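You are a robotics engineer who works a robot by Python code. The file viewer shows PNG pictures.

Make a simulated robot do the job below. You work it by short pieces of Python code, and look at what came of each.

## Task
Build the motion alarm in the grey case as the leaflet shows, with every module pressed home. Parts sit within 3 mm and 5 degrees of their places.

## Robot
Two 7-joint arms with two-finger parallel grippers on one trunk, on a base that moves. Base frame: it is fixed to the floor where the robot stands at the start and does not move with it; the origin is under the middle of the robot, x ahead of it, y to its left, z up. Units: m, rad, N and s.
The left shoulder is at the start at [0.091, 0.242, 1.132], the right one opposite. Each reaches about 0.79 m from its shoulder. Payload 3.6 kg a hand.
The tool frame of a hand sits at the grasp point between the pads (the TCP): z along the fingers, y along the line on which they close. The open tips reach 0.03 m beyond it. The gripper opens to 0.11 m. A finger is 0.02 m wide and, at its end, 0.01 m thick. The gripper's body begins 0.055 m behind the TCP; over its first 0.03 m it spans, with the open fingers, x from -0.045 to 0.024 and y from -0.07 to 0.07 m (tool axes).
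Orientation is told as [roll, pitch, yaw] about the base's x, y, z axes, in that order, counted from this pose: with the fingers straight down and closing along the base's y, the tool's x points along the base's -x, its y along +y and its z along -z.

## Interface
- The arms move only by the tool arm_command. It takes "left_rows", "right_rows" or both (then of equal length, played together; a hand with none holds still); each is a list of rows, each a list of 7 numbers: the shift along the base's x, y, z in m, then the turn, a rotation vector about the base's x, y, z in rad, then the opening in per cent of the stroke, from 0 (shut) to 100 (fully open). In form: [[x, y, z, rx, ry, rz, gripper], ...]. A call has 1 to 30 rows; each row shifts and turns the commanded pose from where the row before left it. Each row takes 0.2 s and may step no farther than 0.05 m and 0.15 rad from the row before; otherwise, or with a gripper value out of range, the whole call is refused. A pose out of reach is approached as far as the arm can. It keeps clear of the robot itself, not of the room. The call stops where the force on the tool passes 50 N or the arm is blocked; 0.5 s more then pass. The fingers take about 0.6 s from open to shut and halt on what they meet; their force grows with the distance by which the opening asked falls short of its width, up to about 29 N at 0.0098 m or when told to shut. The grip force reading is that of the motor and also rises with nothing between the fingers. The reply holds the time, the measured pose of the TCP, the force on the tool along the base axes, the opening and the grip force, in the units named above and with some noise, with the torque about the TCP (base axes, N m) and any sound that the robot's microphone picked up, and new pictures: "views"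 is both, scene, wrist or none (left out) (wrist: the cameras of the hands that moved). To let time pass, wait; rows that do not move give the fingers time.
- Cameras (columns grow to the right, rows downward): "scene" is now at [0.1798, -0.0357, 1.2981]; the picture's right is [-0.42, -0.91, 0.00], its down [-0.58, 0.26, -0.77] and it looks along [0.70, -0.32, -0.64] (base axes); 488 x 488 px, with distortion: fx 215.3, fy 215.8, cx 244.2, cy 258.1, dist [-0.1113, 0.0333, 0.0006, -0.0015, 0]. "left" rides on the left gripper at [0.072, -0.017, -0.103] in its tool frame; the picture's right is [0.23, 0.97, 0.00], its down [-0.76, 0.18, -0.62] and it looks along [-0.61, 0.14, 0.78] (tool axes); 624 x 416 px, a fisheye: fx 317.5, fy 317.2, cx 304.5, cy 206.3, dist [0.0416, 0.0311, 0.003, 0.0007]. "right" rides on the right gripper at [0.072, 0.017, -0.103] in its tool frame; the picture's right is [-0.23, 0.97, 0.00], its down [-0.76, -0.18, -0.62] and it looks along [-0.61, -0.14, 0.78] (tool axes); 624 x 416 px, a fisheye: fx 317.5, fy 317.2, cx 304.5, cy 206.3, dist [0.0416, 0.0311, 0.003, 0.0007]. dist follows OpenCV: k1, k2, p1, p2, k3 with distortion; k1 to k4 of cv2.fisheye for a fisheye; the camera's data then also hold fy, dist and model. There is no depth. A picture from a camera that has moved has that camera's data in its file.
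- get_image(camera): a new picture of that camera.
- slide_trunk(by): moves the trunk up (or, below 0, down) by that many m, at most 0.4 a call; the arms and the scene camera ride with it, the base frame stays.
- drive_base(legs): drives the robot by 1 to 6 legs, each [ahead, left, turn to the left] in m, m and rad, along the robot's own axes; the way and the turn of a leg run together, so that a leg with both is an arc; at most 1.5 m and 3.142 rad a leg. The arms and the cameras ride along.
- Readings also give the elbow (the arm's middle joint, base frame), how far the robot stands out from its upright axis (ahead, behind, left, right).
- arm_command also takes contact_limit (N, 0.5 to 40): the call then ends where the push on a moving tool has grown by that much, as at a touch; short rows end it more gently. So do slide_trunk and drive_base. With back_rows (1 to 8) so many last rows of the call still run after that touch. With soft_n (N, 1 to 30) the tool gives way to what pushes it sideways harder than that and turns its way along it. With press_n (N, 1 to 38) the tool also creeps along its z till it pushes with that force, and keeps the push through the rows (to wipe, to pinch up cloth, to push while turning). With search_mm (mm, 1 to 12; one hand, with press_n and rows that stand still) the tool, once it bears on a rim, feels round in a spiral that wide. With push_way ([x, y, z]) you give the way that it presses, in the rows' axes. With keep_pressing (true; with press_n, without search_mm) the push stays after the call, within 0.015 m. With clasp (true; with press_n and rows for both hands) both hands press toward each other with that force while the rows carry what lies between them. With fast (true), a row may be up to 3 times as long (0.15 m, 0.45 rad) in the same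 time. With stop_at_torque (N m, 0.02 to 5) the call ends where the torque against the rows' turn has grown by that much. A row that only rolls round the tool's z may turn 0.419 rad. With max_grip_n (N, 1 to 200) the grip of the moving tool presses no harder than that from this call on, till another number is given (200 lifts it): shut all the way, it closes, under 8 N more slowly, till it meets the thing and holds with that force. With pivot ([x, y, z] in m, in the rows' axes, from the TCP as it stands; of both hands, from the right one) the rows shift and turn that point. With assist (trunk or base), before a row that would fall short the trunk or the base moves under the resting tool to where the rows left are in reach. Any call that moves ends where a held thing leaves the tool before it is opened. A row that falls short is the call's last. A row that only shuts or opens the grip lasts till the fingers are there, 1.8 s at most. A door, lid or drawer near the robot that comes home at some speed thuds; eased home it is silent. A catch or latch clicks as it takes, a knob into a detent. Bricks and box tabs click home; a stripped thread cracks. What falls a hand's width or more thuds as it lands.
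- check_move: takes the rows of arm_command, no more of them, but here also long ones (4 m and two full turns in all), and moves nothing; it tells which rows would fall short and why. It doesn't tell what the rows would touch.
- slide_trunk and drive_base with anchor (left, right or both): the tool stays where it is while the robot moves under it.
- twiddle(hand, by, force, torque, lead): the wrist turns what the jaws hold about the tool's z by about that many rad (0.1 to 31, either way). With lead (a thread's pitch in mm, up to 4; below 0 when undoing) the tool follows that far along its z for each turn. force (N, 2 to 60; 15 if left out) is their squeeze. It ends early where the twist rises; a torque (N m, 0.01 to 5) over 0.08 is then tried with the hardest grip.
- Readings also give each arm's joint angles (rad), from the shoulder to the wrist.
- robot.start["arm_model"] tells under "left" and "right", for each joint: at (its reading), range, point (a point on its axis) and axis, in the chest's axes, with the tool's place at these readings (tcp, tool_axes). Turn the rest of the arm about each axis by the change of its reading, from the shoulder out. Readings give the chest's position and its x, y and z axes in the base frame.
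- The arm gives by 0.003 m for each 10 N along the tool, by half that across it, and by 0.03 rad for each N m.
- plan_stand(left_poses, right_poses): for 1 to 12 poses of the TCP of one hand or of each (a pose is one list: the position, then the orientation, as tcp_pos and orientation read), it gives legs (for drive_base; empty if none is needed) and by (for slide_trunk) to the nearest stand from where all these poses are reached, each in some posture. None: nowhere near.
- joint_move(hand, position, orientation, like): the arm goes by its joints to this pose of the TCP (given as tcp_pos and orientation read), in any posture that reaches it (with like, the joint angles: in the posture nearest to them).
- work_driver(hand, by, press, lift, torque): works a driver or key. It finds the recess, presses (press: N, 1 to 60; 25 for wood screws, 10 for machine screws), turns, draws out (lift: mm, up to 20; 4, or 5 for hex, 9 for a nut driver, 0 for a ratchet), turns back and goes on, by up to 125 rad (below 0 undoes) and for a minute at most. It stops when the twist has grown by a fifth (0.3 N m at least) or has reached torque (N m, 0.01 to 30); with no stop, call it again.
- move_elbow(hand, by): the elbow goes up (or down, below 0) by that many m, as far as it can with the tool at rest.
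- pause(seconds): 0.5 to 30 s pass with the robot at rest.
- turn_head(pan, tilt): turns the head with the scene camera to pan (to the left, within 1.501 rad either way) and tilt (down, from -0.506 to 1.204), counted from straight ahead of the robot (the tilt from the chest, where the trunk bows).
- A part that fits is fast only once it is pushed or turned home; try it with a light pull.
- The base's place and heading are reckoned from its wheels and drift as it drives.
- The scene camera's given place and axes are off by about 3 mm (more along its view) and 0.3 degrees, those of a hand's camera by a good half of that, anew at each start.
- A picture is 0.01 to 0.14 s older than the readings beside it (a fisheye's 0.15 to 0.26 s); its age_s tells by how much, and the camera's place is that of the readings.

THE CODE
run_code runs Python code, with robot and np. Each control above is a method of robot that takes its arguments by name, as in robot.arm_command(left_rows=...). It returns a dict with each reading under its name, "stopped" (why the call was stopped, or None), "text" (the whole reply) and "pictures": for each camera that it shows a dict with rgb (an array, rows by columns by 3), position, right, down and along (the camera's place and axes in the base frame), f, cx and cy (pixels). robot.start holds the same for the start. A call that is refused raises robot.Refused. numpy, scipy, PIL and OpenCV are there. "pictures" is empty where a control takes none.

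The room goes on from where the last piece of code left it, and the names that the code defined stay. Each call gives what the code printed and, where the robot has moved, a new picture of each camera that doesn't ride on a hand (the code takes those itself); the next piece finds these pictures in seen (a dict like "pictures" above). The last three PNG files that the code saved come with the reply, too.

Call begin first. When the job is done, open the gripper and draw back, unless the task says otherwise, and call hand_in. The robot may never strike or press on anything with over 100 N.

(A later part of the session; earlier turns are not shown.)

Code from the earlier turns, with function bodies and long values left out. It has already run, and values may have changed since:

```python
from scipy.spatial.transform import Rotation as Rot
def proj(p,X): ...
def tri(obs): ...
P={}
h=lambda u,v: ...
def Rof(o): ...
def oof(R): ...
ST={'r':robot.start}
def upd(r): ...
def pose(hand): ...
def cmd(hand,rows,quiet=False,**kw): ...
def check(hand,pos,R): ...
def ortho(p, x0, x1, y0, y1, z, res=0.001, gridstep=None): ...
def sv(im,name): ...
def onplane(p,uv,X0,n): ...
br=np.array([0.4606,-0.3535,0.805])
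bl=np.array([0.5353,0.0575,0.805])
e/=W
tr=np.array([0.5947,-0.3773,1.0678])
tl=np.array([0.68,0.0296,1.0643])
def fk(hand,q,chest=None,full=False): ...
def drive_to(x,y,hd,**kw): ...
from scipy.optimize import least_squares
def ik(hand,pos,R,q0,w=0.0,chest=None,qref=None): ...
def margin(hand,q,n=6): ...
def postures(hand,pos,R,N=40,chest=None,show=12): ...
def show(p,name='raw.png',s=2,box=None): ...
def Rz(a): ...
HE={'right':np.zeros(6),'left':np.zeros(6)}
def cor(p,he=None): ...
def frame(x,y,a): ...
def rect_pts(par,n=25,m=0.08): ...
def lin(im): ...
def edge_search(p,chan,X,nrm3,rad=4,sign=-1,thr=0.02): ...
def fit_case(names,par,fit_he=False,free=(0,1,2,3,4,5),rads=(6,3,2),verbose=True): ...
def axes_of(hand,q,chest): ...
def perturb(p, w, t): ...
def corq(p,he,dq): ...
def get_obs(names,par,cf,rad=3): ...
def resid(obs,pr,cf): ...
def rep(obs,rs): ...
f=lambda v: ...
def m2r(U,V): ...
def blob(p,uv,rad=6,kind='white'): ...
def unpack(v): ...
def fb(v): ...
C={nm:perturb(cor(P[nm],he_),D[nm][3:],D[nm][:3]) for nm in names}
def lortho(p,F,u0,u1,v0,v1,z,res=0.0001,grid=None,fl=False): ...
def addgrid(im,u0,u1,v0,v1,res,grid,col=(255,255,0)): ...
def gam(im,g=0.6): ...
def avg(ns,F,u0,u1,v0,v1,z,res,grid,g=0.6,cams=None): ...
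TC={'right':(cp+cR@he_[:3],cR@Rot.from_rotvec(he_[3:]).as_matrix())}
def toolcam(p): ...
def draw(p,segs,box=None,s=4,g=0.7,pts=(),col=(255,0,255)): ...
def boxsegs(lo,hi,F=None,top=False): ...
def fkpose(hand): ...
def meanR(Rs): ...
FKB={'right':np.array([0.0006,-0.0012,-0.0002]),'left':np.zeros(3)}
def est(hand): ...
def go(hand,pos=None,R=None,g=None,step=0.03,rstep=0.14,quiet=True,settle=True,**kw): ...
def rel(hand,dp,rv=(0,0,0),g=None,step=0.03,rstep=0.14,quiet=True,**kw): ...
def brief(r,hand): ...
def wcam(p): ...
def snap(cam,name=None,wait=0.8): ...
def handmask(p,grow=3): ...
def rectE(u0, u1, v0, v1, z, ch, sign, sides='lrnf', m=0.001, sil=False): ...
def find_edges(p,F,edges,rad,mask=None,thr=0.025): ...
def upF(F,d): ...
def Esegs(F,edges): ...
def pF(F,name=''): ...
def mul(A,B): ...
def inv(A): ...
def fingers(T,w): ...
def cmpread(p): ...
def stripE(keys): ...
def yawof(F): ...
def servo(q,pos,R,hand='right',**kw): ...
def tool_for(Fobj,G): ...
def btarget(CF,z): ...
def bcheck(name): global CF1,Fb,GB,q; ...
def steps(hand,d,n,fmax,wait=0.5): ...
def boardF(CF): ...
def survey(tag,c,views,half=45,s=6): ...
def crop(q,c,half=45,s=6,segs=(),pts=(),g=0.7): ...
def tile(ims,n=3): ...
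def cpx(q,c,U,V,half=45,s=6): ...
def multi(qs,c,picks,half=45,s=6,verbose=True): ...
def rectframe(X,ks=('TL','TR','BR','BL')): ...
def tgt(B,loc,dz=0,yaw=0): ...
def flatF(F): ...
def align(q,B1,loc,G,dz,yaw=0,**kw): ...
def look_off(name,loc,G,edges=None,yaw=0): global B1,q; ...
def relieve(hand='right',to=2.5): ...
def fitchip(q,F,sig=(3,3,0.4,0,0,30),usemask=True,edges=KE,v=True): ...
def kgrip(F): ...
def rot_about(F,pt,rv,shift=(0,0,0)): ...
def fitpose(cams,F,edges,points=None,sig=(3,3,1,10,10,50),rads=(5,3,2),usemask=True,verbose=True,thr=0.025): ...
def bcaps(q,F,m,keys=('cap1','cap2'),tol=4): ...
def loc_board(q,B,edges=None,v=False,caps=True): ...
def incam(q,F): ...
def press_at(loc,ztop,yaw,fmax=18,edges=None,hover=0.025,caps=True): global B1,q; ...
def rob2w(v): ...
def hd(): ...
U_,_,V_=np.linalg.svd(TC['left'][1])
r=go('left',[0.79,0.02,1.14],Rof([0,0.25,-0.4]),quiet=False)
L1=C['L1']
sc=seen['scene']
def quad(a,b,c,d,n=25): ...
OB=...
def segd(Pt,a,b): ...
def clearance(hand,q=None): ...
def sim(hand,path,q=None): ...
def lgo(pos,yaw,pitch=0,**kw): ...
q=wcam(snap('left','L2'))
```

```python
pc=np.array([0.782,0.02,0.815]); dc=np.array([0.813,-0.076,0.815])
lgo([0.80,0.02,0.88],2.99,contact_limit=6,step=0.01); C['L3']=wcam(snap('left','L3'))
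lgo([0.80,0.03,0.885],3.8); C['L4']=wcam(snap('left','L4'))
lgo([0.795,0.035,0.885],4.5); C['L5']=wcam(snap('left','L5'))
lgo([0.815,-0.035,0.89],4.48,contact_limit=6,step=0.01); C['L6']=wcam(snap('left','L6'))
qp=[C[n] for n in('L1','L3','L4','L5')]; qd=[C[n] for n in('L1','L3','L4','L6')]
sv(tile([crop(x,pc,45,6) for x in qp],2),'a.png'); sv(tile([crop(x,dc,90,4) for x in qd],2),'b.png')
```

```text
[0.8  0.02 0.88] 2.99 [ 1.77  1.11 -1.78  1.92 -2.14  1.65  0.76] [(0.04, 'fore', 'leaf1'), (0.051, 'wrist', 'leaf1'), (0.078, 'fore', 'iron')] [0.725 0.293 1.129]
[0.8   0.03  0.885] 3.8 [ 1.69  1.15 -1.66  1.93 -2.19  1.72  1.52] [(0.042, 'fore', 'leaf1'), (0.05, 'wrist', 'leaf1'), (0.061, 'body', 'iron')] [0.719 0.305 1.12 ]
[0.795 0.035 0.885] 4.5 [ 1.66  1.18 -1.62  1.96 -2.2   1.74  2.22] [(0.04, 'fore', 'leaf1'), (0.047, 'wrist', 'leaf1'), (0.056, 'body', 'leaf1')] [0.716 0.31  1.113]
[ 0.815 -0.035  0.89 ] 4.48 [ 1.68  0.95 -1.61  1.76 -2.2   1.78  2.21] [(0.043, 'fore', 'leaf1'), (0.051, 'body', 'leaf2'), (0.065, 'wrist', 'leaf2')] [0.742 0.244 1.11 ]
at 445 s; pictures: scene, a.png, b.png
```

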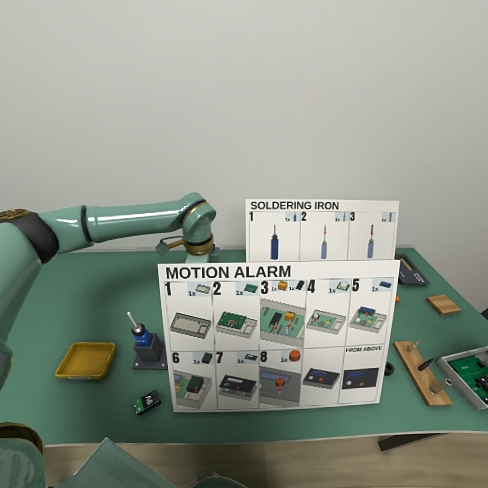

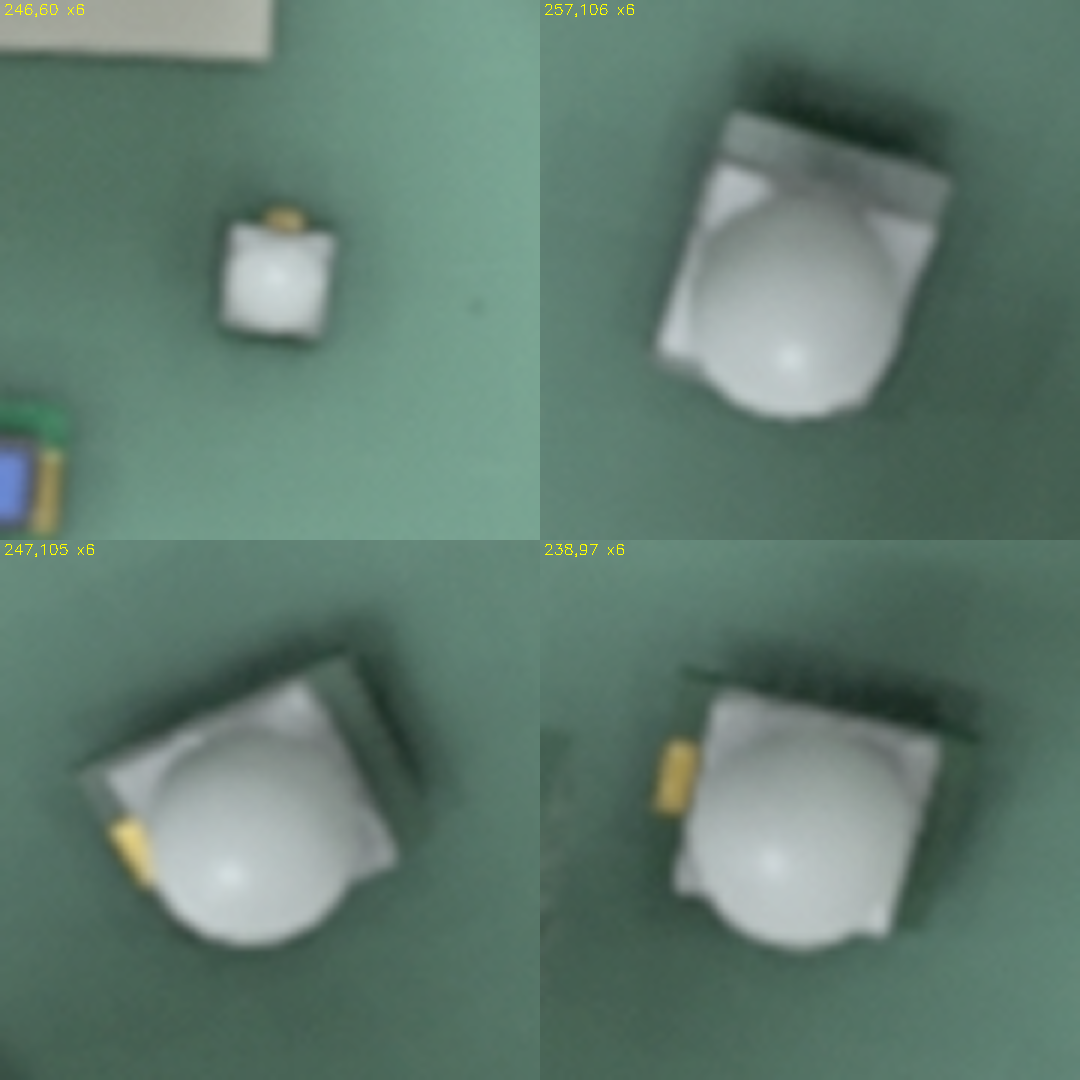

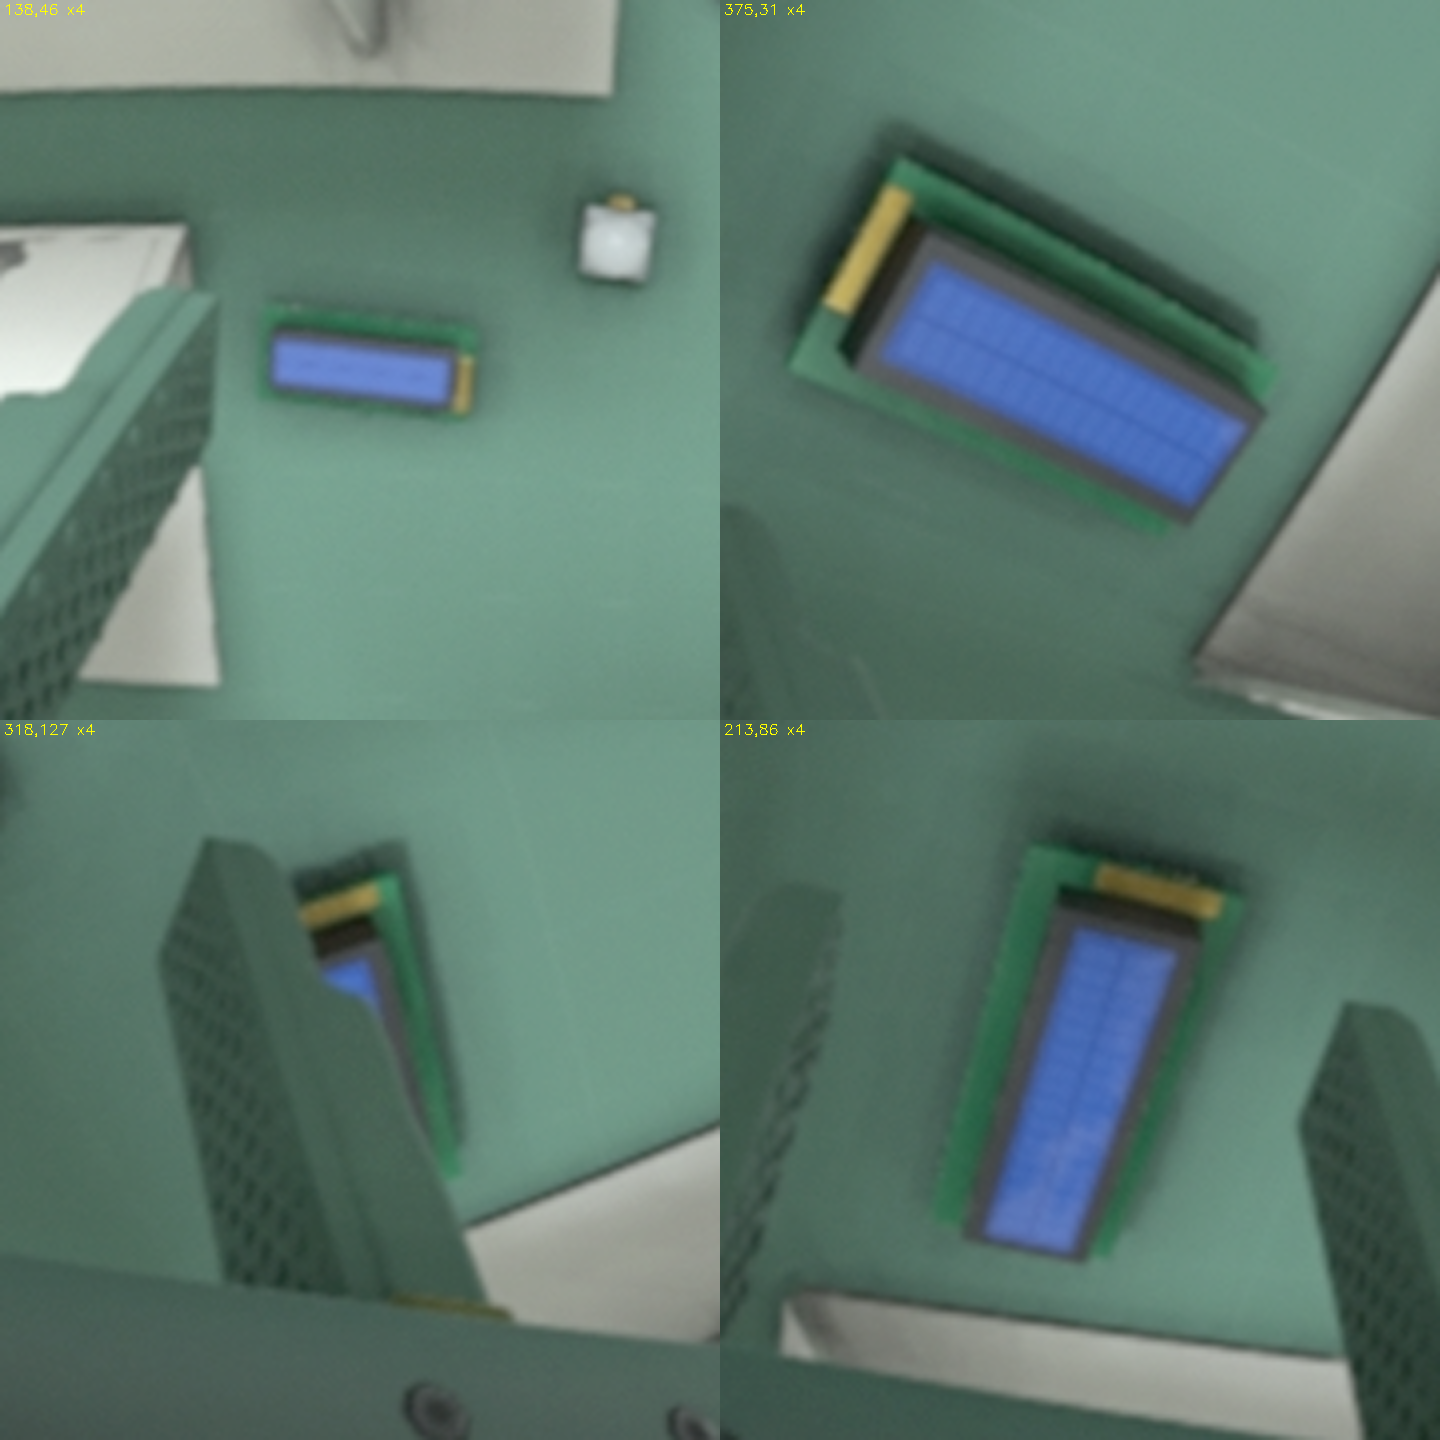

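```python
pk=[dict(TL=(336,235),BL=(231,222),BR=(220,325),TR=(322,339),hd=(285,220)),
dict(TR=(717,160),BR=(938,230),TL=(657,351),pTR=(735,108),pBR=(954,178)),
dict(TL=(103,770),TR=(303,682),BR=(398,861),pTL=(78,772),pTR=(350,653),hd=(135,852)),
dict(TL=(719,690),TR=(941,738),BR=(887,938),BL=(675,891),hd=(678,778),pTL=(683,678),pTR=(980,742))]
dk=[dict(TL=(450,405),BL=(454,349),BR=(275,337),TR=(272,385)),
dict(TL=(936,262),BL=(879,357),TR=(1248,423),BR=(1191,510),bTL=(929,228),bBL=(856,367),bTR=(1267,412),bBR=(1187,527),pTL=(903,156),pBL=(789,370),pTR=(1277,372)),
dict(TL=(368,957),bTL=(379,940),pTL=(396,872),pTR=(463,1174)),
dict(TL=(1177,952),BL=(1074,926),TR=(1069,1254),BR=(985,1238),bTL=(1201,939),bBL=(1059,906),bTR=(1084,1263),bBR=(964,1241),pTL=(1245,894),pBL=(1031,844),pTR=(1108,1257),pBR=(936,1222))]
ob={}
for n,d in zip(('L1','L3','L4','L5'),pk): ob.setdefault(n,{}).update({'s'+k:cpx(C[n],pc,*v,45,6) for k,v in d.items()})
for n,d in zip(('L1','L3','L4','L6'),dk): ob.setdefault(n,{}).update({'d'+k:cpx(C[n],dc,*v,90,4) for k,v in d.items()})
ks=sorted({k for d in ob.values() for k in d}); ks=[k for k in ks if sum(k in o for o in ob.values())>1]; ns=list(ob)
X0=np.array([tri([(C[n],ob[n][k]) for n in ns if k in ob[n]])[0] for k in ks])
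def f(v):
    he=v[:6]; Xs=v[6:6+X0.size].reshape(-1,3); D=v[6+X0.size:].reshape(-1,6); out=[he/np.r_[[0.0015]*3,[0.003]*3],(D/np.r_[[0.0006]*3,[0.0012]*3]).ravel()]
    for n,d in zip(ns,D):
        qq=perturb(cor(C[n],he),d[3:],d[:3]); out+=[(proj(qq,Xs[i])-ob[n][k])/0.4 for i,k in enumerate(ks) if k in ob[n]]
    return np.concatenate(out)
s_=least_squares(f,np.r_[np.zeros(6),X0.ravel(),np.zeros(6*len(ns))],x_scale=0.001); print('he',s_.x[:6]*1000,np.sqrt(np.mean(s_.fun[36:]**2))*0.4)
XX=dict(zip(ks,s_.x[6:6+X0.size].reshape(-1,3)))
SF=rectframe({k[1:]:v for k,v in XX.items() if k[0]=='s'}); DF=rectframe({k[1:]:v for k,v in XX.items() if k[0]=='d'})
hl=s_.x[:6].copy(); TCl0=TC['left']
TC['left']=(TCl0[0]+TCl0[1]@hl[:3],TCl0[1]@Rot.from_rotvec(hl[3:]).as_matrix()); HE['left']=hl
p=P['L6']; w=p['w']
sv(draw(toolcam(p),boxsegs((-0.009,w/2,0.0),(0.009,w/2+0.01,0.03))+boxsegs((-0.009,-w/2-0.01,0.0),(0.009,-w/2,0.03)),(180,100,440,280),5),'a.png')
```

```text
he [ 0.0866 -1.8227 -1.512   1.4026  0.2992  1.3212] 0.3877107918305852
size 23.2 23.7 slope 0.050586346777993806 0.007212304501164528
 [780.8  21.4 812.1] rpy [ 0.      0.     -0.2269]
{'BL': [-11.8, -12.3, -1.1], 'BR': [11.4, -11.4, 1.0], 'TL': [-11.4, 11.9, -0.0], 'TR': [11.7, 11.8, 0.2], 'hd': [-13.8, 0.9, -1.6], 'pTL': [-15.0, 11.6, -2.8], 'pTR': [16.2, 11.1, -3.4]}
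size 63.7 16.6 slope 0.005800869343778118 0.035801727130019084
 [812.2 -75.3 818.5] rpy [ 0.      0.     -1.8392]
{'BL': [-31.3, -8.3, -1.6], 'BR': [31.4, -8.3, 1.0], 'TL': [-32.4, 8.4, 1.2], 'TR': [32.3, 8.2, -0.6], 'bBL': [-33.8, -11.0, -1.5], 'bBR': [32.7, -11.5, 1.2], 'bTL': [-34.2, 11.6, -1.1], 'bTR': [34.1, 11.3, -0.8], 'pBL': [-40.2, -17.1, -7.7], 'pTL': [-39.0, 18.3, -10.8], 'pTR': [37.3, 17.0, -7.8]}
at 445 s; pictures: a.png
```

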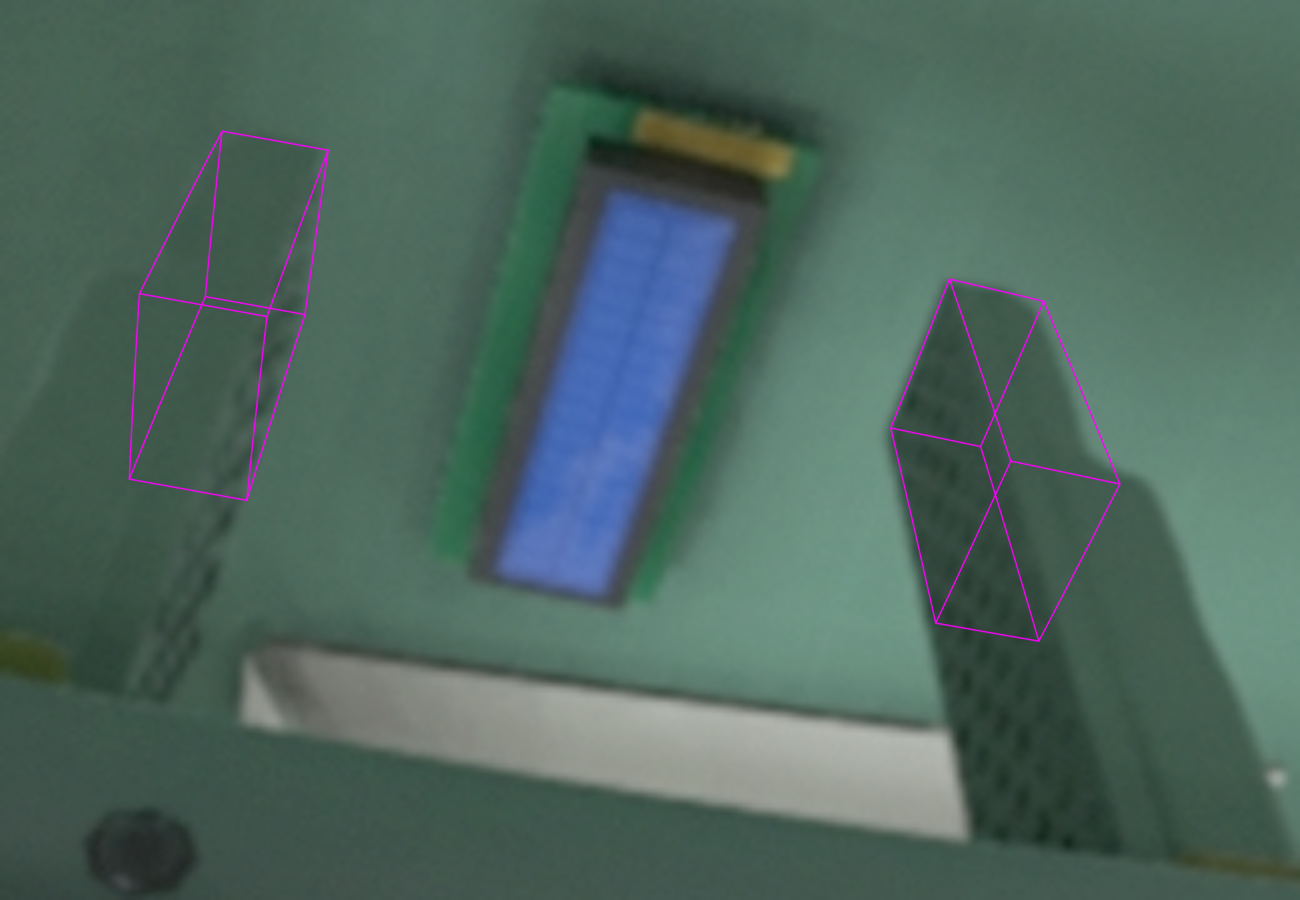

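```python
DE=rectE(-0.032,0.032,-0.0083,0.0083,0,'RB',1)
def dgrip(F): return np.r_[(F[0]+F[1]@np.array([-0.005,0,0]))[:2],0.842],yawof(F)+2*np.pi
DF=(np.r_[DF[0][:2],0.818],DF[1])
g_,y_=dgrip(DF); lgo(g_+[0,0,0.022],y_,g=29,contact_limit=5,step=0.005)
q=wcam(snap('left','L7')); DF1=fitpose([q],DF,DE,sig=(4,4,0.5,0,0,40),rads=(6,3,2)); im1=crop(q,DF[0],100,3,Esegs(DF1,DE))
g_,y_=dgrip(DF1); r=servo(q,g_,Rof([0,0,y_]),hand='left',step=0.002,contact_limit=3,quiet=False); print(clearance('left'))
q=wcam(snap('left','L8')); DF1=fitpose([q],DF1,DE,sig=(4,4,0.5,0,0,40),rads=(4,2)); im2=crop(q,DF[0],100,3,Esegs(DF1,DE))
pF(mul(inv(q['T']),DF1),'display in tool')
sv(tile([im1,im2],2),'a.png')
```

```text
[ 0.813 -0.07   0.864] 4.443991911611985 [ 1.62  0.83 -1.6   1.66 -2.21  1.72  2.21] [(0.015, 'body', 'leaf2'), (0.025, 'wrist', 'leaf2'), (0.035, 'fore', 'leaf1')] [0.748 0.209 1.095]
  shift mm/mrad [ 1.2  0.8 -1.1  0.   0.  -8.7]
    l0:0.2(9) r1:0.3(8) n2:0.4(30) f3:0.5(30)
  servo [ -0.4  -2.5 -22.7] [ 4.8 -3.2 -9.3]
left t 452.0 pos [0.813, -0.0739, 0.8429] ori [0.005, 0.003, -1.845] F [-0.2, -0.4, 0.3] T [0.01, -0.01, 0.01] w 0.032 ff 0.0 
([(0.013, 'body', 'leaf2'), (0.018, 'wrist', 'leaf2'), (0.032, 'fore', 'leaf1')], array([0.747, 0.203, 1.084]))
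  shift mm/mrad [ 1.3  0.1 -0.7  0.   0.   0.5]
    l0:-0.1(11) r1:-0.1(8) n2:0.4(30) f3:0.4(30)
display in tool [-4.8 -0.1 26.2] rpy [ 3.1362  0.0029 -3.1403]
at 453 s; pictures: scene, a.png
```

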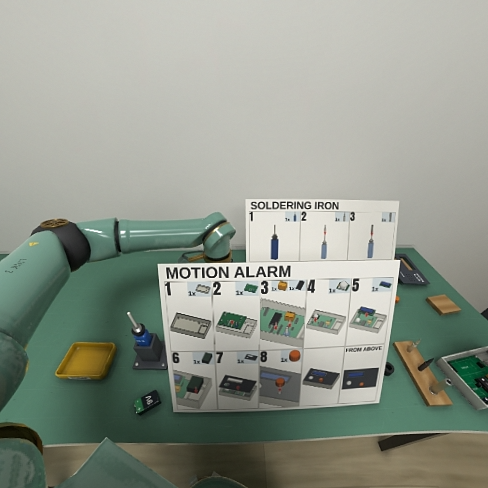

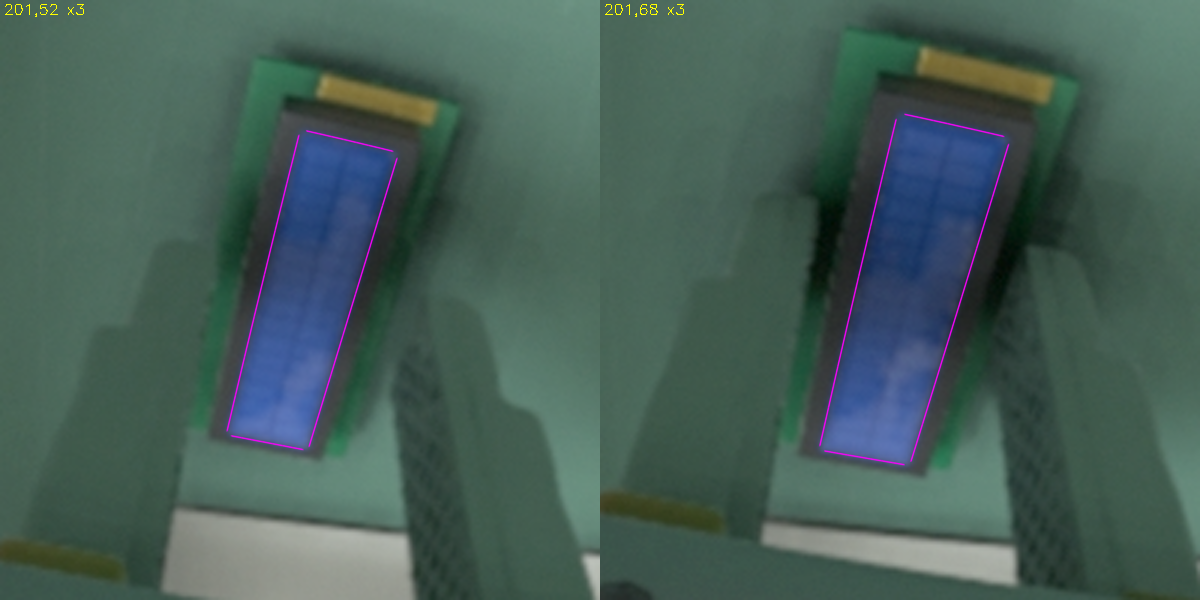

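```python
r=rel('left',[0,0,-0.0025],step=0.001,contact_limit=2.5,quiet=False)
r=cmd('left',[[0,0,0,0,0,0,0]]); ZD=est('left')[0][2]
r=rel('left',[0,0.003,0.02],step=0.004,contact_limit=5,quiet=False)
lgo([0.83,-0.02,0.90],4.44,step=0.01,contact_limit=6)
q=wcam(snap('left','L9')); im1=crop(q,q['T'][0]-[0,0,0.03],100,4)
lgo([0.84,0.05,1.0],4.44,step=0.015)
lgo([0.82,0.12,1.13],4.44,step=0.02)
sv(im1,'a.png'); print(ZD)
```

```text
left t 453.7 pos [0.8135, -0.0746, 0.8401] ori [0.005, 0.003, -1.845] F [0.0, -1.6, 0.4] T [0.02, -0.01, -0.01] w 0.032 ff 0.1 
left t 454.3 pos [0.8128, -0.0724, 0.8395] ori [0.005, 0.002, -1.845] F [-0.8, 2.0, 0.8] T [-0.06, 0.1, -0.04] w 0.023 ff 29.1 
left t 456.0 pos [0.8137, -0.0717, 0.8602] ori [0.005, 0.003, -1.845] F [-0.3, 0.5, -0.7] T [0.03, -0.02, 0.02] w 0.023 ff 29.0 
[ 0.83 -0.02  0.9 ] 4.44 [ 1.73  0.98 -1.63  1.73 -2.17  1.78  2.09] [(0.059, 'fore', 'leaf1'), (0.066, 'body', 'leaf2'), (0.078, 'wrist', 'leaf2')] [0.74  0.253 1.119]
[0.84 0.05 1.  ] 4.44 [ 1.97  1.17 -1.63  1.79 -2.16  2.07  1.83] [(0.061, 'body', 'leaf1'), (0.1, 'wrist', 'leaf1'), (0.114, 'body', 'iron')] [0.716 0.308 1.158]
[0.82 0.12 1.13] 4.44 [ 2.41  1.27 -1.72  1.77 -2.35  2.61  1.38] [(0.147, 'body', 'leaf1'), (0.175, 'upper', 'iron'), (0.179, 'wrist', 'leaf1')] [0.685 0.347 1.198]
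0.8386137403031898
at 466 s; pictures: scene, a.png
```

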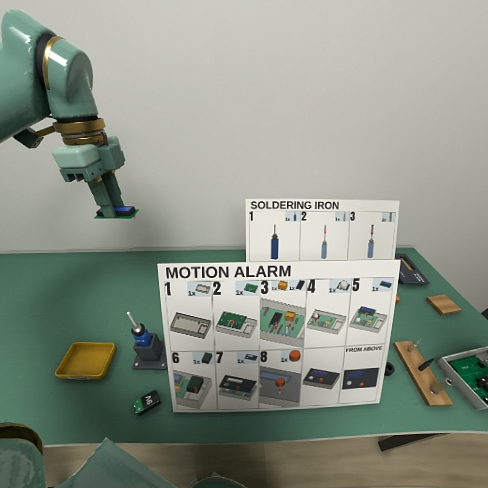

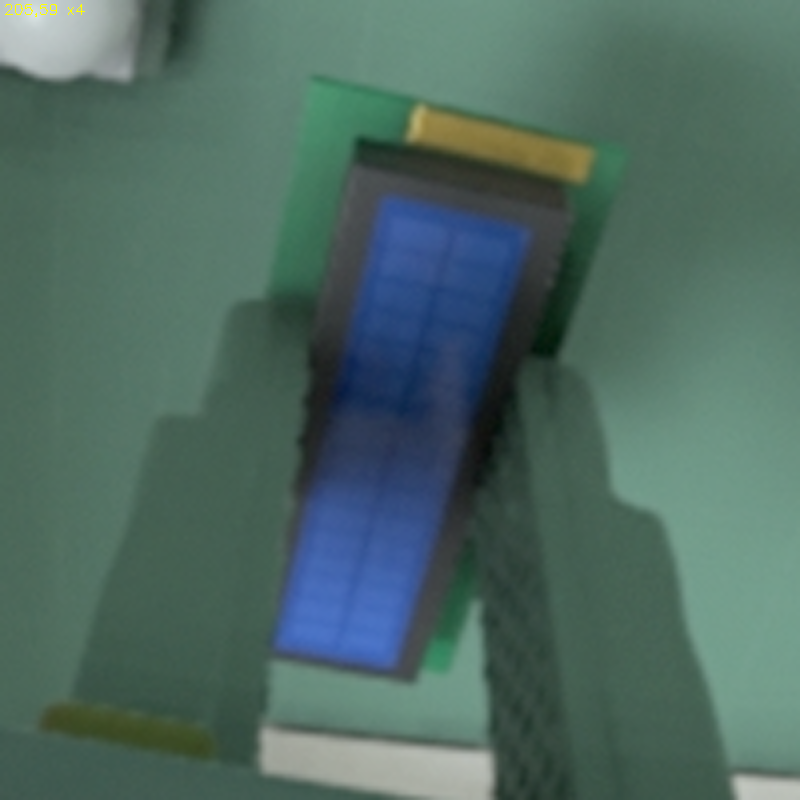

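```python
STAND_L=list(ST['r']['robot x, y, heading'])
r=upd(robot.drive_base(legs=[[0,0,0.426]])); print(r['robot x, y, heading'],r['stopped'])
r=drive_to(0.12,0.06,-0.18)
print(r['left_tcp_pos'],r['left_orientation'])
lgo([0.60,0.33,1.0],4.53,step=0.02)
lgo([0.60,0.32,0.90],4.53,step=0.02)
q=wcam(snap('left','L10')); sv(ortho(q,0.45,0.8,0.05,0.45,0.80,0.0005,0.05),'o.png')
```

```text
[0.2288, 0.019, -0.174] None
base [0.1161, 0.0576, -0.174] stopped None chest [0.1878, 0.0445, 1.1345]
right t 469.2 pos [0.4572, -0.3357, 1.1416] ori [-0.005, 0.003, 0.544] F [0.4, 0.0, -0.5] T [0.0, 0.01, 0.03] w 0.0665 ff 0.1 
[0.6133, 0.3966, 1.1318] [0.005, -0.009, -1.416]
[0.6  0.33 1.  ] 4.53 [ 1.98  1.28 -1.61  2.06 -2.15  2.08  1.64] [(0.181, 'body', 'iron'), (0.206, 'wrist', 'iron'), (0.24, 'body', 'leaf1')] [0.41  0.547 1.154]
[0.6  0.32 0.9 ] 4.53 [ 1.81  1.27 -1.74  2.09 -2.16  1.74  1.84] [(0.155, 'body', 'iron'), (0.171, 'wrist', 'iron'), (0.184, 'fore', 'iron')] [0.418 0.544 1.126]
at 475 s; pictures: scene, o.png
```

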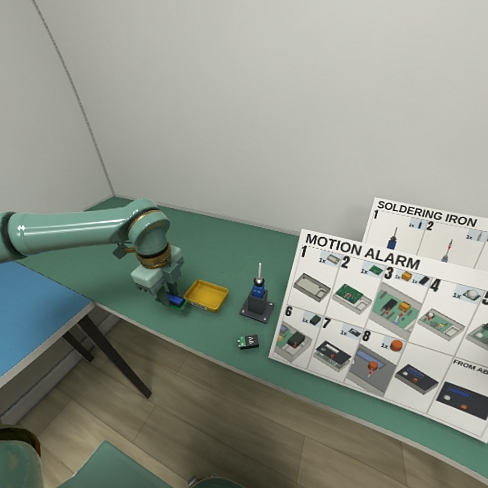

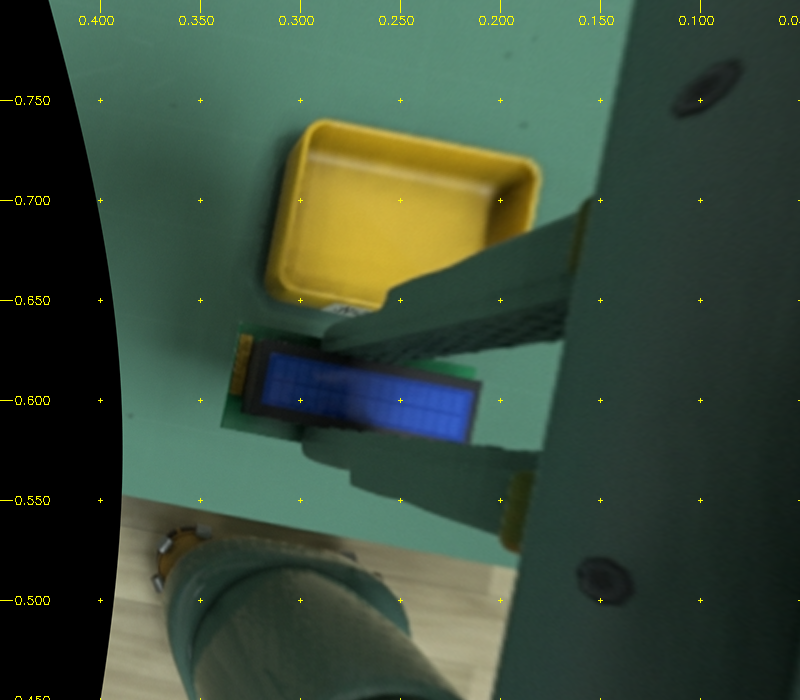

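```python
lgo([0.60,0.325,ZD+0.008],4.53,step=0.01)
r=rel('left',[0,0,-0.012],step=0.001,contact_limit=2.5,quiet=False)
r=cmd('left',[[0,0,0,0,0,0,31]])
r=rel('left',[0,0,0.04],step=0.008,quiet=False)
q=wcam(snap('left','L11')); sv(crop(q,[0.6,0.32,0.815],100,4),'a.png')
lgo([0.60,0.38,1.0],4.0,step=0.025)
lgo([0.60,0.38,1.13],3.4,step=0.025)
r=drive_to(0.2279,0.02,-0.18)
r=drive_to(0.2279,0.0129,-0.606); print(r['left_tcp_pos'],clearance('left'))
```

```text
[0.6   0.325 0.847] 4.53 [ 1.68  1.25 -1.76  2.05 -2.21  1.6   1.91] [(0.16, 'body', 'iron'), (0.172, 'fore', 'iron'), (0.175, 'wrist', 'iron')] [0.422 0.541 1.109]
left t 479.2 pos [0.6004, 0.3252, 0.8418] ori [-0.002, 0.006, -1.75] F [0.7, 0.6, -0.4] T [0.0, 0.0, 0.01] w 0.023 ff 29.6 STOP
   > stopped in row 9 (left hand): the force on the tool changed by as much as was asked; the commanded pose now lies on the row's line, as far along as the tool got
left t 479.8 pos [0.6001, 0.3249, 0.8413] ori [-0.01, 0.002, -1.749] F [0.3, -0.4, 0.6] T [0.0, 0.04, -0.06] w 0.0338 ff 0.0 
left t 481.2 pos [0.5996, 0.3261, 0.8816] ori [-0.01, 0.002, -1.749] F [0.2, 0.7, -0.5] T [-0.02, 0.02, 0.0] w 0.0338 ff 0.1 
[0.6  0.38 1.  ] 4.0 [ 2.03  1.41 -1.64  2.03 -2.17  2.11  0.93] [(0.211, 'body', 'iron'), (0.249, 'wrist', 'iron'), (0.27, 'body', 'leaf1')] [0.38  0.564 1.145]
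[0.6  0.38 1.13] 3.4 [ 2.4   1.27 -1.7   1.84 -2.31  2.6  -0.01] [(0.276, 'body', 'iron'), (0.305, 'body', 'leaf1'), (0.318, 'wrist', 'iron')] [0.396 0.548 1.199]
base [0.2308, 0.019, -0.175] stopped None chest [0.3012, 0.0069, 1.136]
right t 488.8 pos [0.5709, -0.374, 1.1423] ori [-0.005, 0.003, 0.544] F [0.3, -0.2, -0.6] T [0.0, -0.01, 0.01] w 0.0665 ff 0.0 
base [0.2297, 0.0171, -0.604] stopped None chest [0.2871, -0.027, 1.1355]
right t 490.9 pos [0.3717, -0.485, 1.1427] ori [-0.005, 0.004, 0.116] F [0.4, 0.0, 0.5] T [-0.01, -0.03, -0.01] w 0.0665 ff 0.0 
[0.7992, 0.1084, 1.1302] ([(0.132, 'body', 'leaf1'), (0.165, 'wrist', 'leaf1'), (0.174, 'upper', 'iron')], array([0.685, 0.344, 1.199]))
at 491 s; pictures: scene, a.png
```

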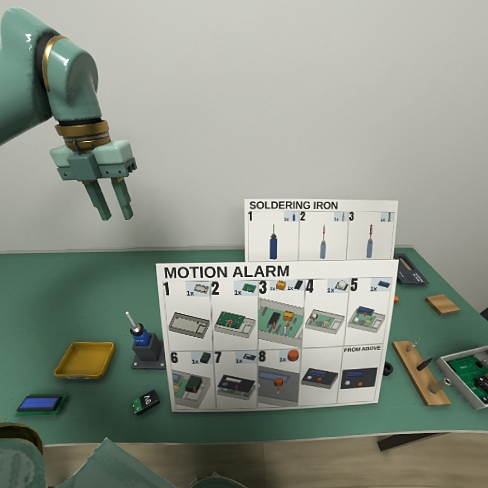

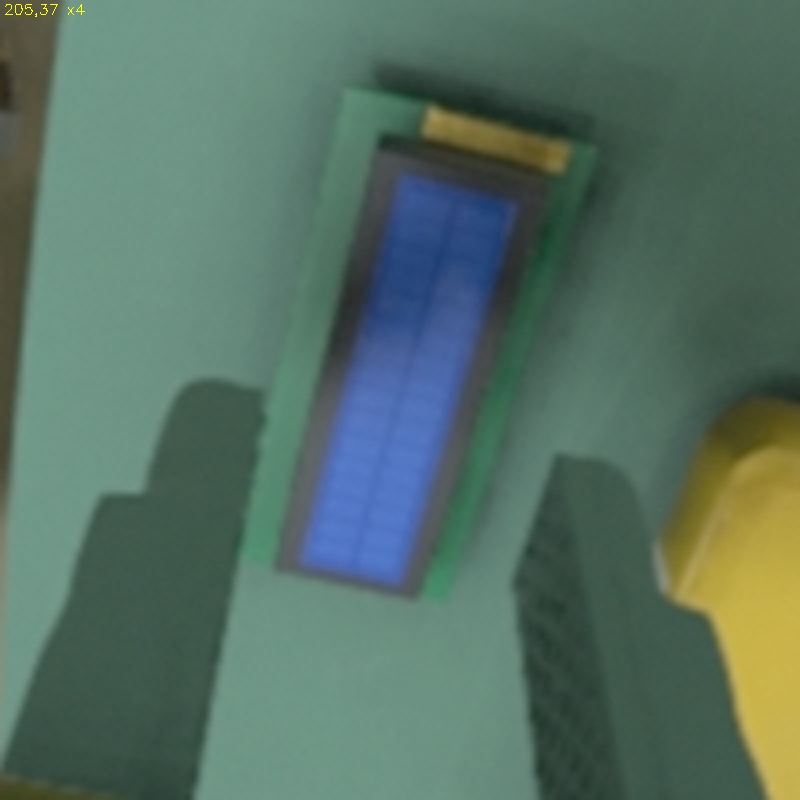

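```python
lgo([0.82,0.05,1.12],2.92,g=36); lgo([0.82,0.03,1.0],2.92,contact_limit=8,step=0.01)
lgo([0.79,0.02,0.875],2.92,contact_limit=6,step=0.01)
SQE=rectE(-0.0116,0.0116,-0.0116,0.0116,0,'R',-1,'nf')+rectE(-0.0116,0.0116,-0.0116,0.0116,0,'R',-1,'r')
q=wcam(snap('left','L12')); 
sv(np.hstack([addgrid(gam(lortho(x,SF,-0.025,0.025,-0.025,0.025,0,0.0001)),-0.025,0.025,-0.025,0.025,0.0001,0.005) for x in(q,wcam(P['L3']),wcam(P['L5']))]),'a.png')
```

```text
[0.82 0.05 1.12] 2.92 [ 2.26  1.1  -1.63  1.72 -2.24  2.46  0.09] [(0.134, 'body', 'leaf1'), (0.156, 'wrist', 'leaf1'), (0.16, 'upper', 'iron')] [0.712 0.297 1.209]
[0.82 0.03 1.  ] 2.92 [ 1.9   1.14 -1.54  1.86 -2.19  2.09  0.38] [(0.072, 'body', 'leaf1'), (0.08, 'wrist', 'leaf1'), (0.108, 'fore', 'leaf1')] [0.721 0.299 1.152]
[0.79  0.02  0.875] 2.92 [ 1.57  1.14 -1.55  1.96 -2.25  1.75  0.66] [(0.031, 'fore', 'leaf1'), (0.042, 'wrist', 'leaf1'), (0.063, 'fore', 'iron')] [0.72  0.298 1.102]
at 505 s; pictures: scene, a.png
```

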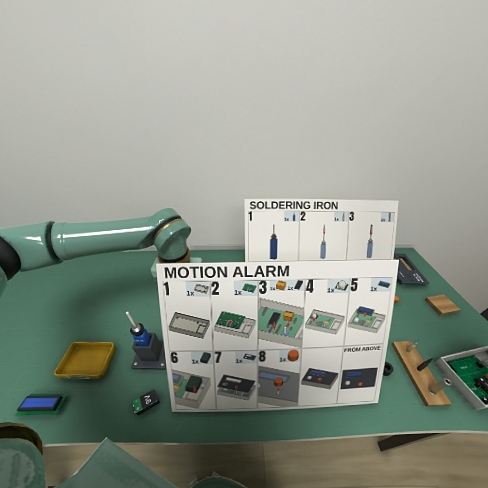

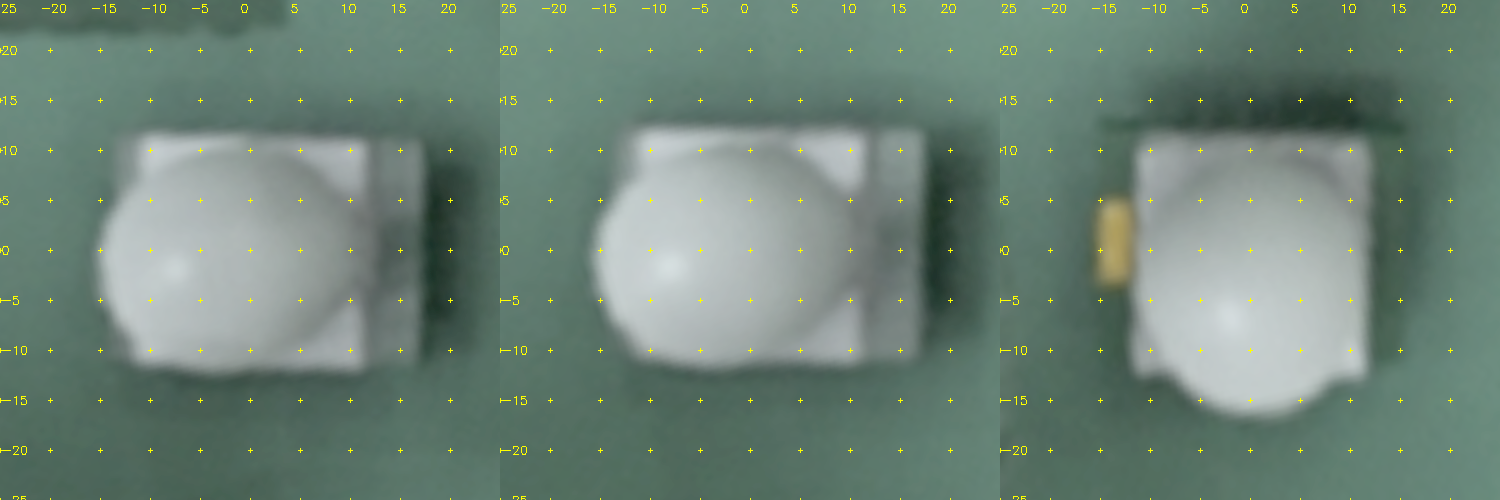

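```python
r=upd(robot.move_elbow(hand='left',by=0.04)); print(clearance('left'))
lgo([0.781,0.021,0.855],2.905,contact_limit=4,step=0.005)
lgo([0.781,0.021,0.8352],2.905,contact_limit=3,step=0.002)
q=wcam(snap('left','L13')); im1=crop(q,SF[0],70,4)
r=cmd('left',[[0,0,0,0,0,0,0]]); ZS=est('left')[0][2]; print(ZS)
r=rel('left',[0.005,0,0.02],step=0.004,contact_limit=5,quiet=False)
lgo([0.81,0.025,0.90],2.905,step=0.01,contact_limit=6)
q=wcam(snap('left','L14')); im2=crop(q,q['T'][0]-[0,0,0.02],70,4)
sv(tile([im1,im2],2),'a.png')
```

```text
([(0.031, 'fore', 'leaf1'), (0.041, 'wrist', 'leaf1'), (0.071, 'fore', 'iron')], array([0.723, 0.294, 1.139]))
[0.781 0.021 0.855] 2.905 [ 1.83  1.12 -1.93  1.98 -2.11  1.52  0.78] [(0.024, 'fore', 'leaf1'), (0.034, 'wrist', 'leaf1'), (0.057, 'fore', 'iron')] [0.723 0.295 1.131]
[0.781 0.021 0.835] 2.905 [ 1.81  1.1  -1.97  1.95 -2.11  1.46  0.82] [(0.028, 'fore', 'leaf1'), (0.041, 'wrist', 'leaf1'), (0.05, 'fore', 'iron')] [0.726 0.288 1.126]
left t 512.7 pos [0.782, 0.0201, 0.8347] ori [-0.002, -0.005, 2.907] F [0.8, 0.0, 0.7] T [0.01, 0.01, 0.01] w 0.023 ff 29.2 
0.834675498424427
left t 514.3 pos [0.7865, 0.0197, 0.8558] ori [0.0, -0.005, 2.907] F [-0.5, 0.2, -0.2] T [-0.02, -0.01, 0.03] w 0.023 ff 28.8 
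[0.81  0.025 0.9  ] 2.905 [ 1.96  1.12 -1.93  1.9  -2.05  1.63  0.64] [(0.053, 'fore', 'leaf1'), (0.06, 'wrist', 'leaf1'), (0.088, 'body', 'leaf1')] [0.722 0.296 1.15 ]
at 518 s; pictures: scene, a.png
```

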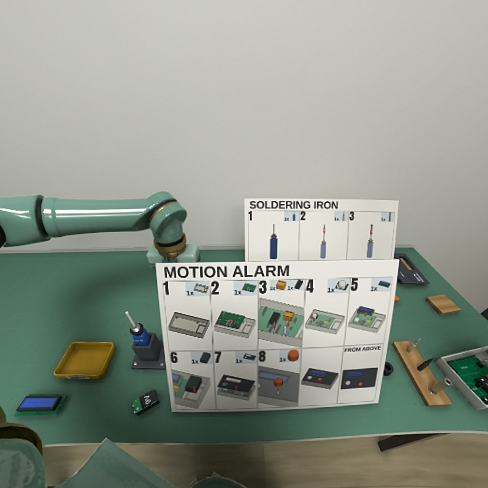

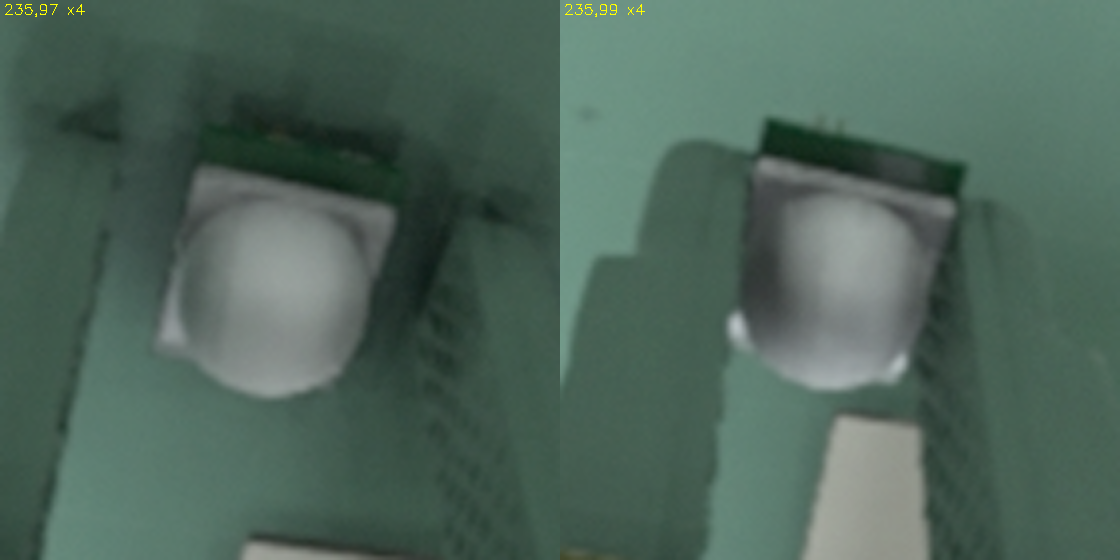

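```python
lgo([0.84,0.05,1.0],2.905,step=0.015)
lgo([0.81,0.12,1.13],2.905,step=0.02)
r=upd(robot.drive_base(legs=[[0,0,0.426]])); print(r['robot x, y, heading'],r['stopped'])
r=drive_to(0.12,0.03,-0.18)
lgo([0.59,0.28,1.06],1.4,step=0.02)
lgo([0.585,0.22,1.02],-0.18,step=0.02)
lgo([0.585,0.21,0.89],-0.18,step=0.02)
q=wcam(snap('left','L15')); show(q)
```

```text
[0.84 0.05 1.  ] 2.905 [ 2.18  1.15 -1.91  1.79 -2.02  1.92  0.35] [(0.086, 'body', 'leaf1'), (0.099, 'wrist', 'leaf1'), (0.127, 'fore', 'leaf1')] [0.71  0.308 1.186]
[0.81 0.12 1.13] 2.905 [ 2.6   1.28 -1.96  1.81 -2.2   2.47 -0.05] [(0.136, 'body', 'leaf1'), (0.172, 'wrist', 'leaf1'), (0.183, 'upper', 'iron')] [0.673 0.354 1.212]
[0.2243, 0.0125, -0.181] None
base [0.1205, 0.0317, -0.18] stopped None chest [0.1897, 0.0188, 1.1366]
right t 526.2 pos [0.4602, -0.3626, 1.1433] ori [-0.006, 0.001, 0.538] F [0.1, -0.3, 1.3] T [0.01, -0.03, -0.03] w 0.0665 ff 0.1 
[0.59 0.28 1.06] 1.4 [ 2.44  1.2  -1.96  2.07 -1.94  2.06 -1.41] [(0.18, 'cam', 'iron'), (0.188, 'body', 'iron'), (0.196, 'cam', 'leaf1')] [0.415 0.51  1.214]
[0.585 0.22  1.02 ] -0.18 [ 2.38  1.04 -2.02  2.14 -1.83  1.79 -2.68] [(0.106, 'body', 'iron'), (0.135, 'body', 'leaf1'), (0.139, 'wrist', 'iron')] [0.452 0.478 1.226]
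[0.585 0.21  0.89 ] -0.18 [ 2.05  0.99 -2.1   2.15 -2.02  1.47 -2.45] [(0.061, 'body', 'iron'), (0.081, 'wrist', 'iron'), (0.085, 'body', 'leaf1')] [0.482 0.465 1.176]
at 537 s; pictures: scene, raw.png
```

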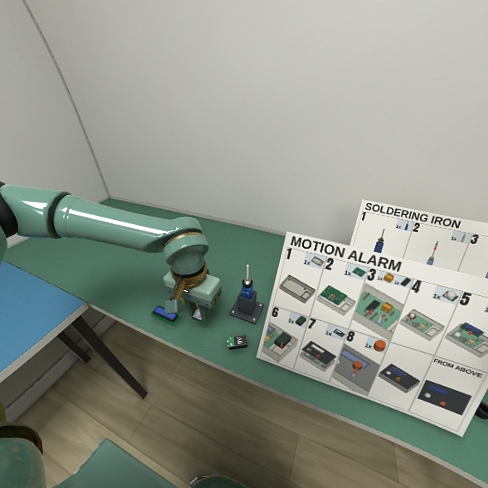

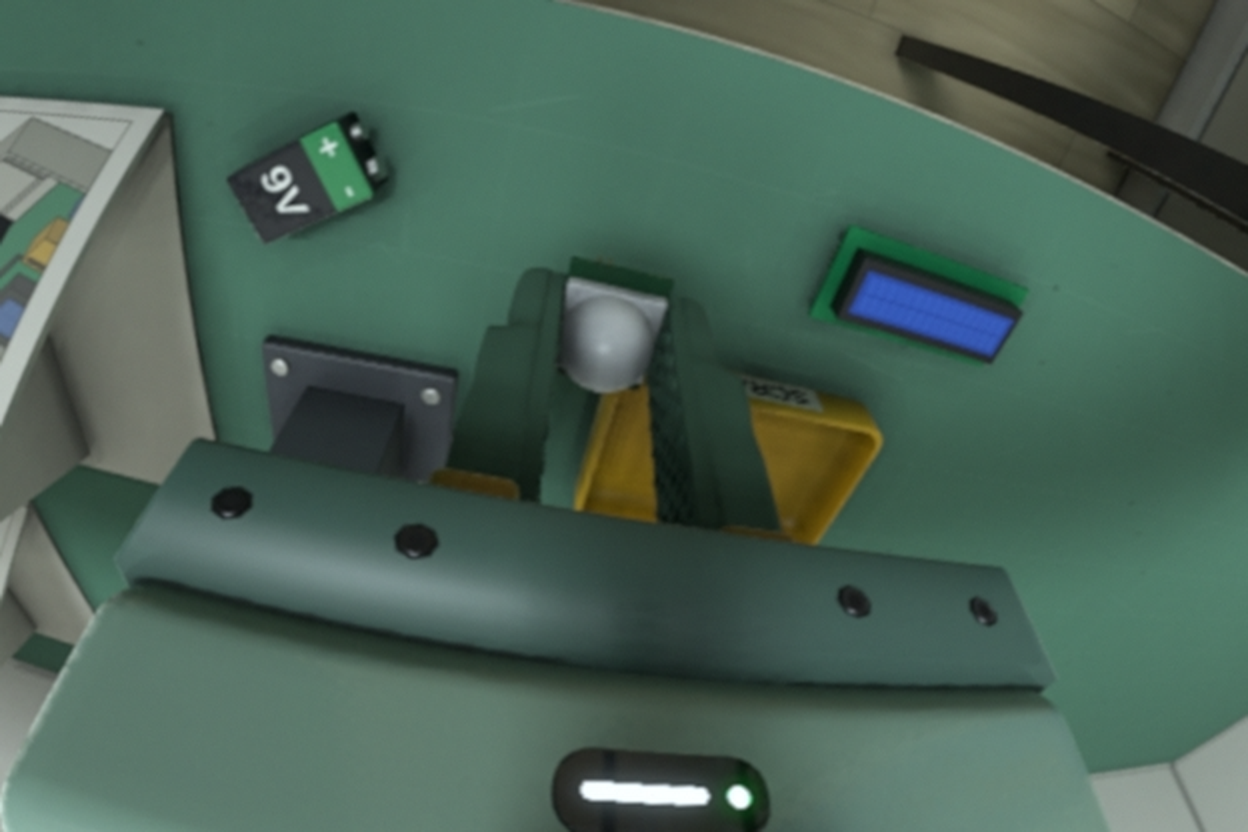

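```python
lgo([0.585,0.21,ZS+0.008],-0.18,step=0.01)
r=rel('left',[0,0,-0.012],step=0.001,contact_limit=2.5,quiet=False)
r=rel('left',[0,0,-0.0008],quiet=False)
q=wcam(snap('left','L16')); im1=crop(q,q['T'][0]-[0,0,0.02],70,4)
r=cmd('left',[[0,0,0,0,0,0,25]]); upd(robot.pause(seconds=1))
r=cmd('left',[[0,0,0,0,0,0,33]]); 
q=wcam(snap('left','L17')); im2=crop(q,q['T'][0]-[0,0,0.02],70,4)
sv(tile([im1,im2],2),'a.png')
```

```text
[0.585 0.21  0.843] -0.18 [ 1.92  0.96 -2.13  2.09 -2.1   1.37 -2.39] [(0.058, 'body', 'iron'), (0.075, 'body', 'leaf1'), (0.078, 'fore', 'iron')] [0.492 0.456 1.153]
left t 541.2 pos [0.5855, 0.2087, 0.8354] ori [-0.001, 0.001, -0.18] F [-1.6, 0.8, 0.9] T [0.01, 0.01, -0.02] w 0.023 ff 28.9 STOP
   > stopped in row 10 (left hand): the force on the tool changed by as much as was asked; the commanded pose now lies on the row's line, as far along as the tool got
left t 541.5 pos [0.5856, 0.2087, 0.8354] ori [0.0, 0.002, -0.178] F [0.1, -0.5, 1.4] T [0.0, 0.01, -0.04] w 0.023 ff 29.1 
left t 543.1 pos [0.5846, 0.2091, 0.8334] ori [-0.001, 0.002, -0.179] F [-0.7, -0.3, -0.1] T [-0.01, 0.02, -0.01] w 0.0279 ff 0.0 
left t 544.8 pos [0.5844, 0.2088, 0.8335] ori [0.0, 0.0, -0.181] F [0.4, -0.5, 0.4] T [0.03, 0.0, 0.03] w 0.0359 ff 0.1
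at 546 s; pictures: scene, a.png
```

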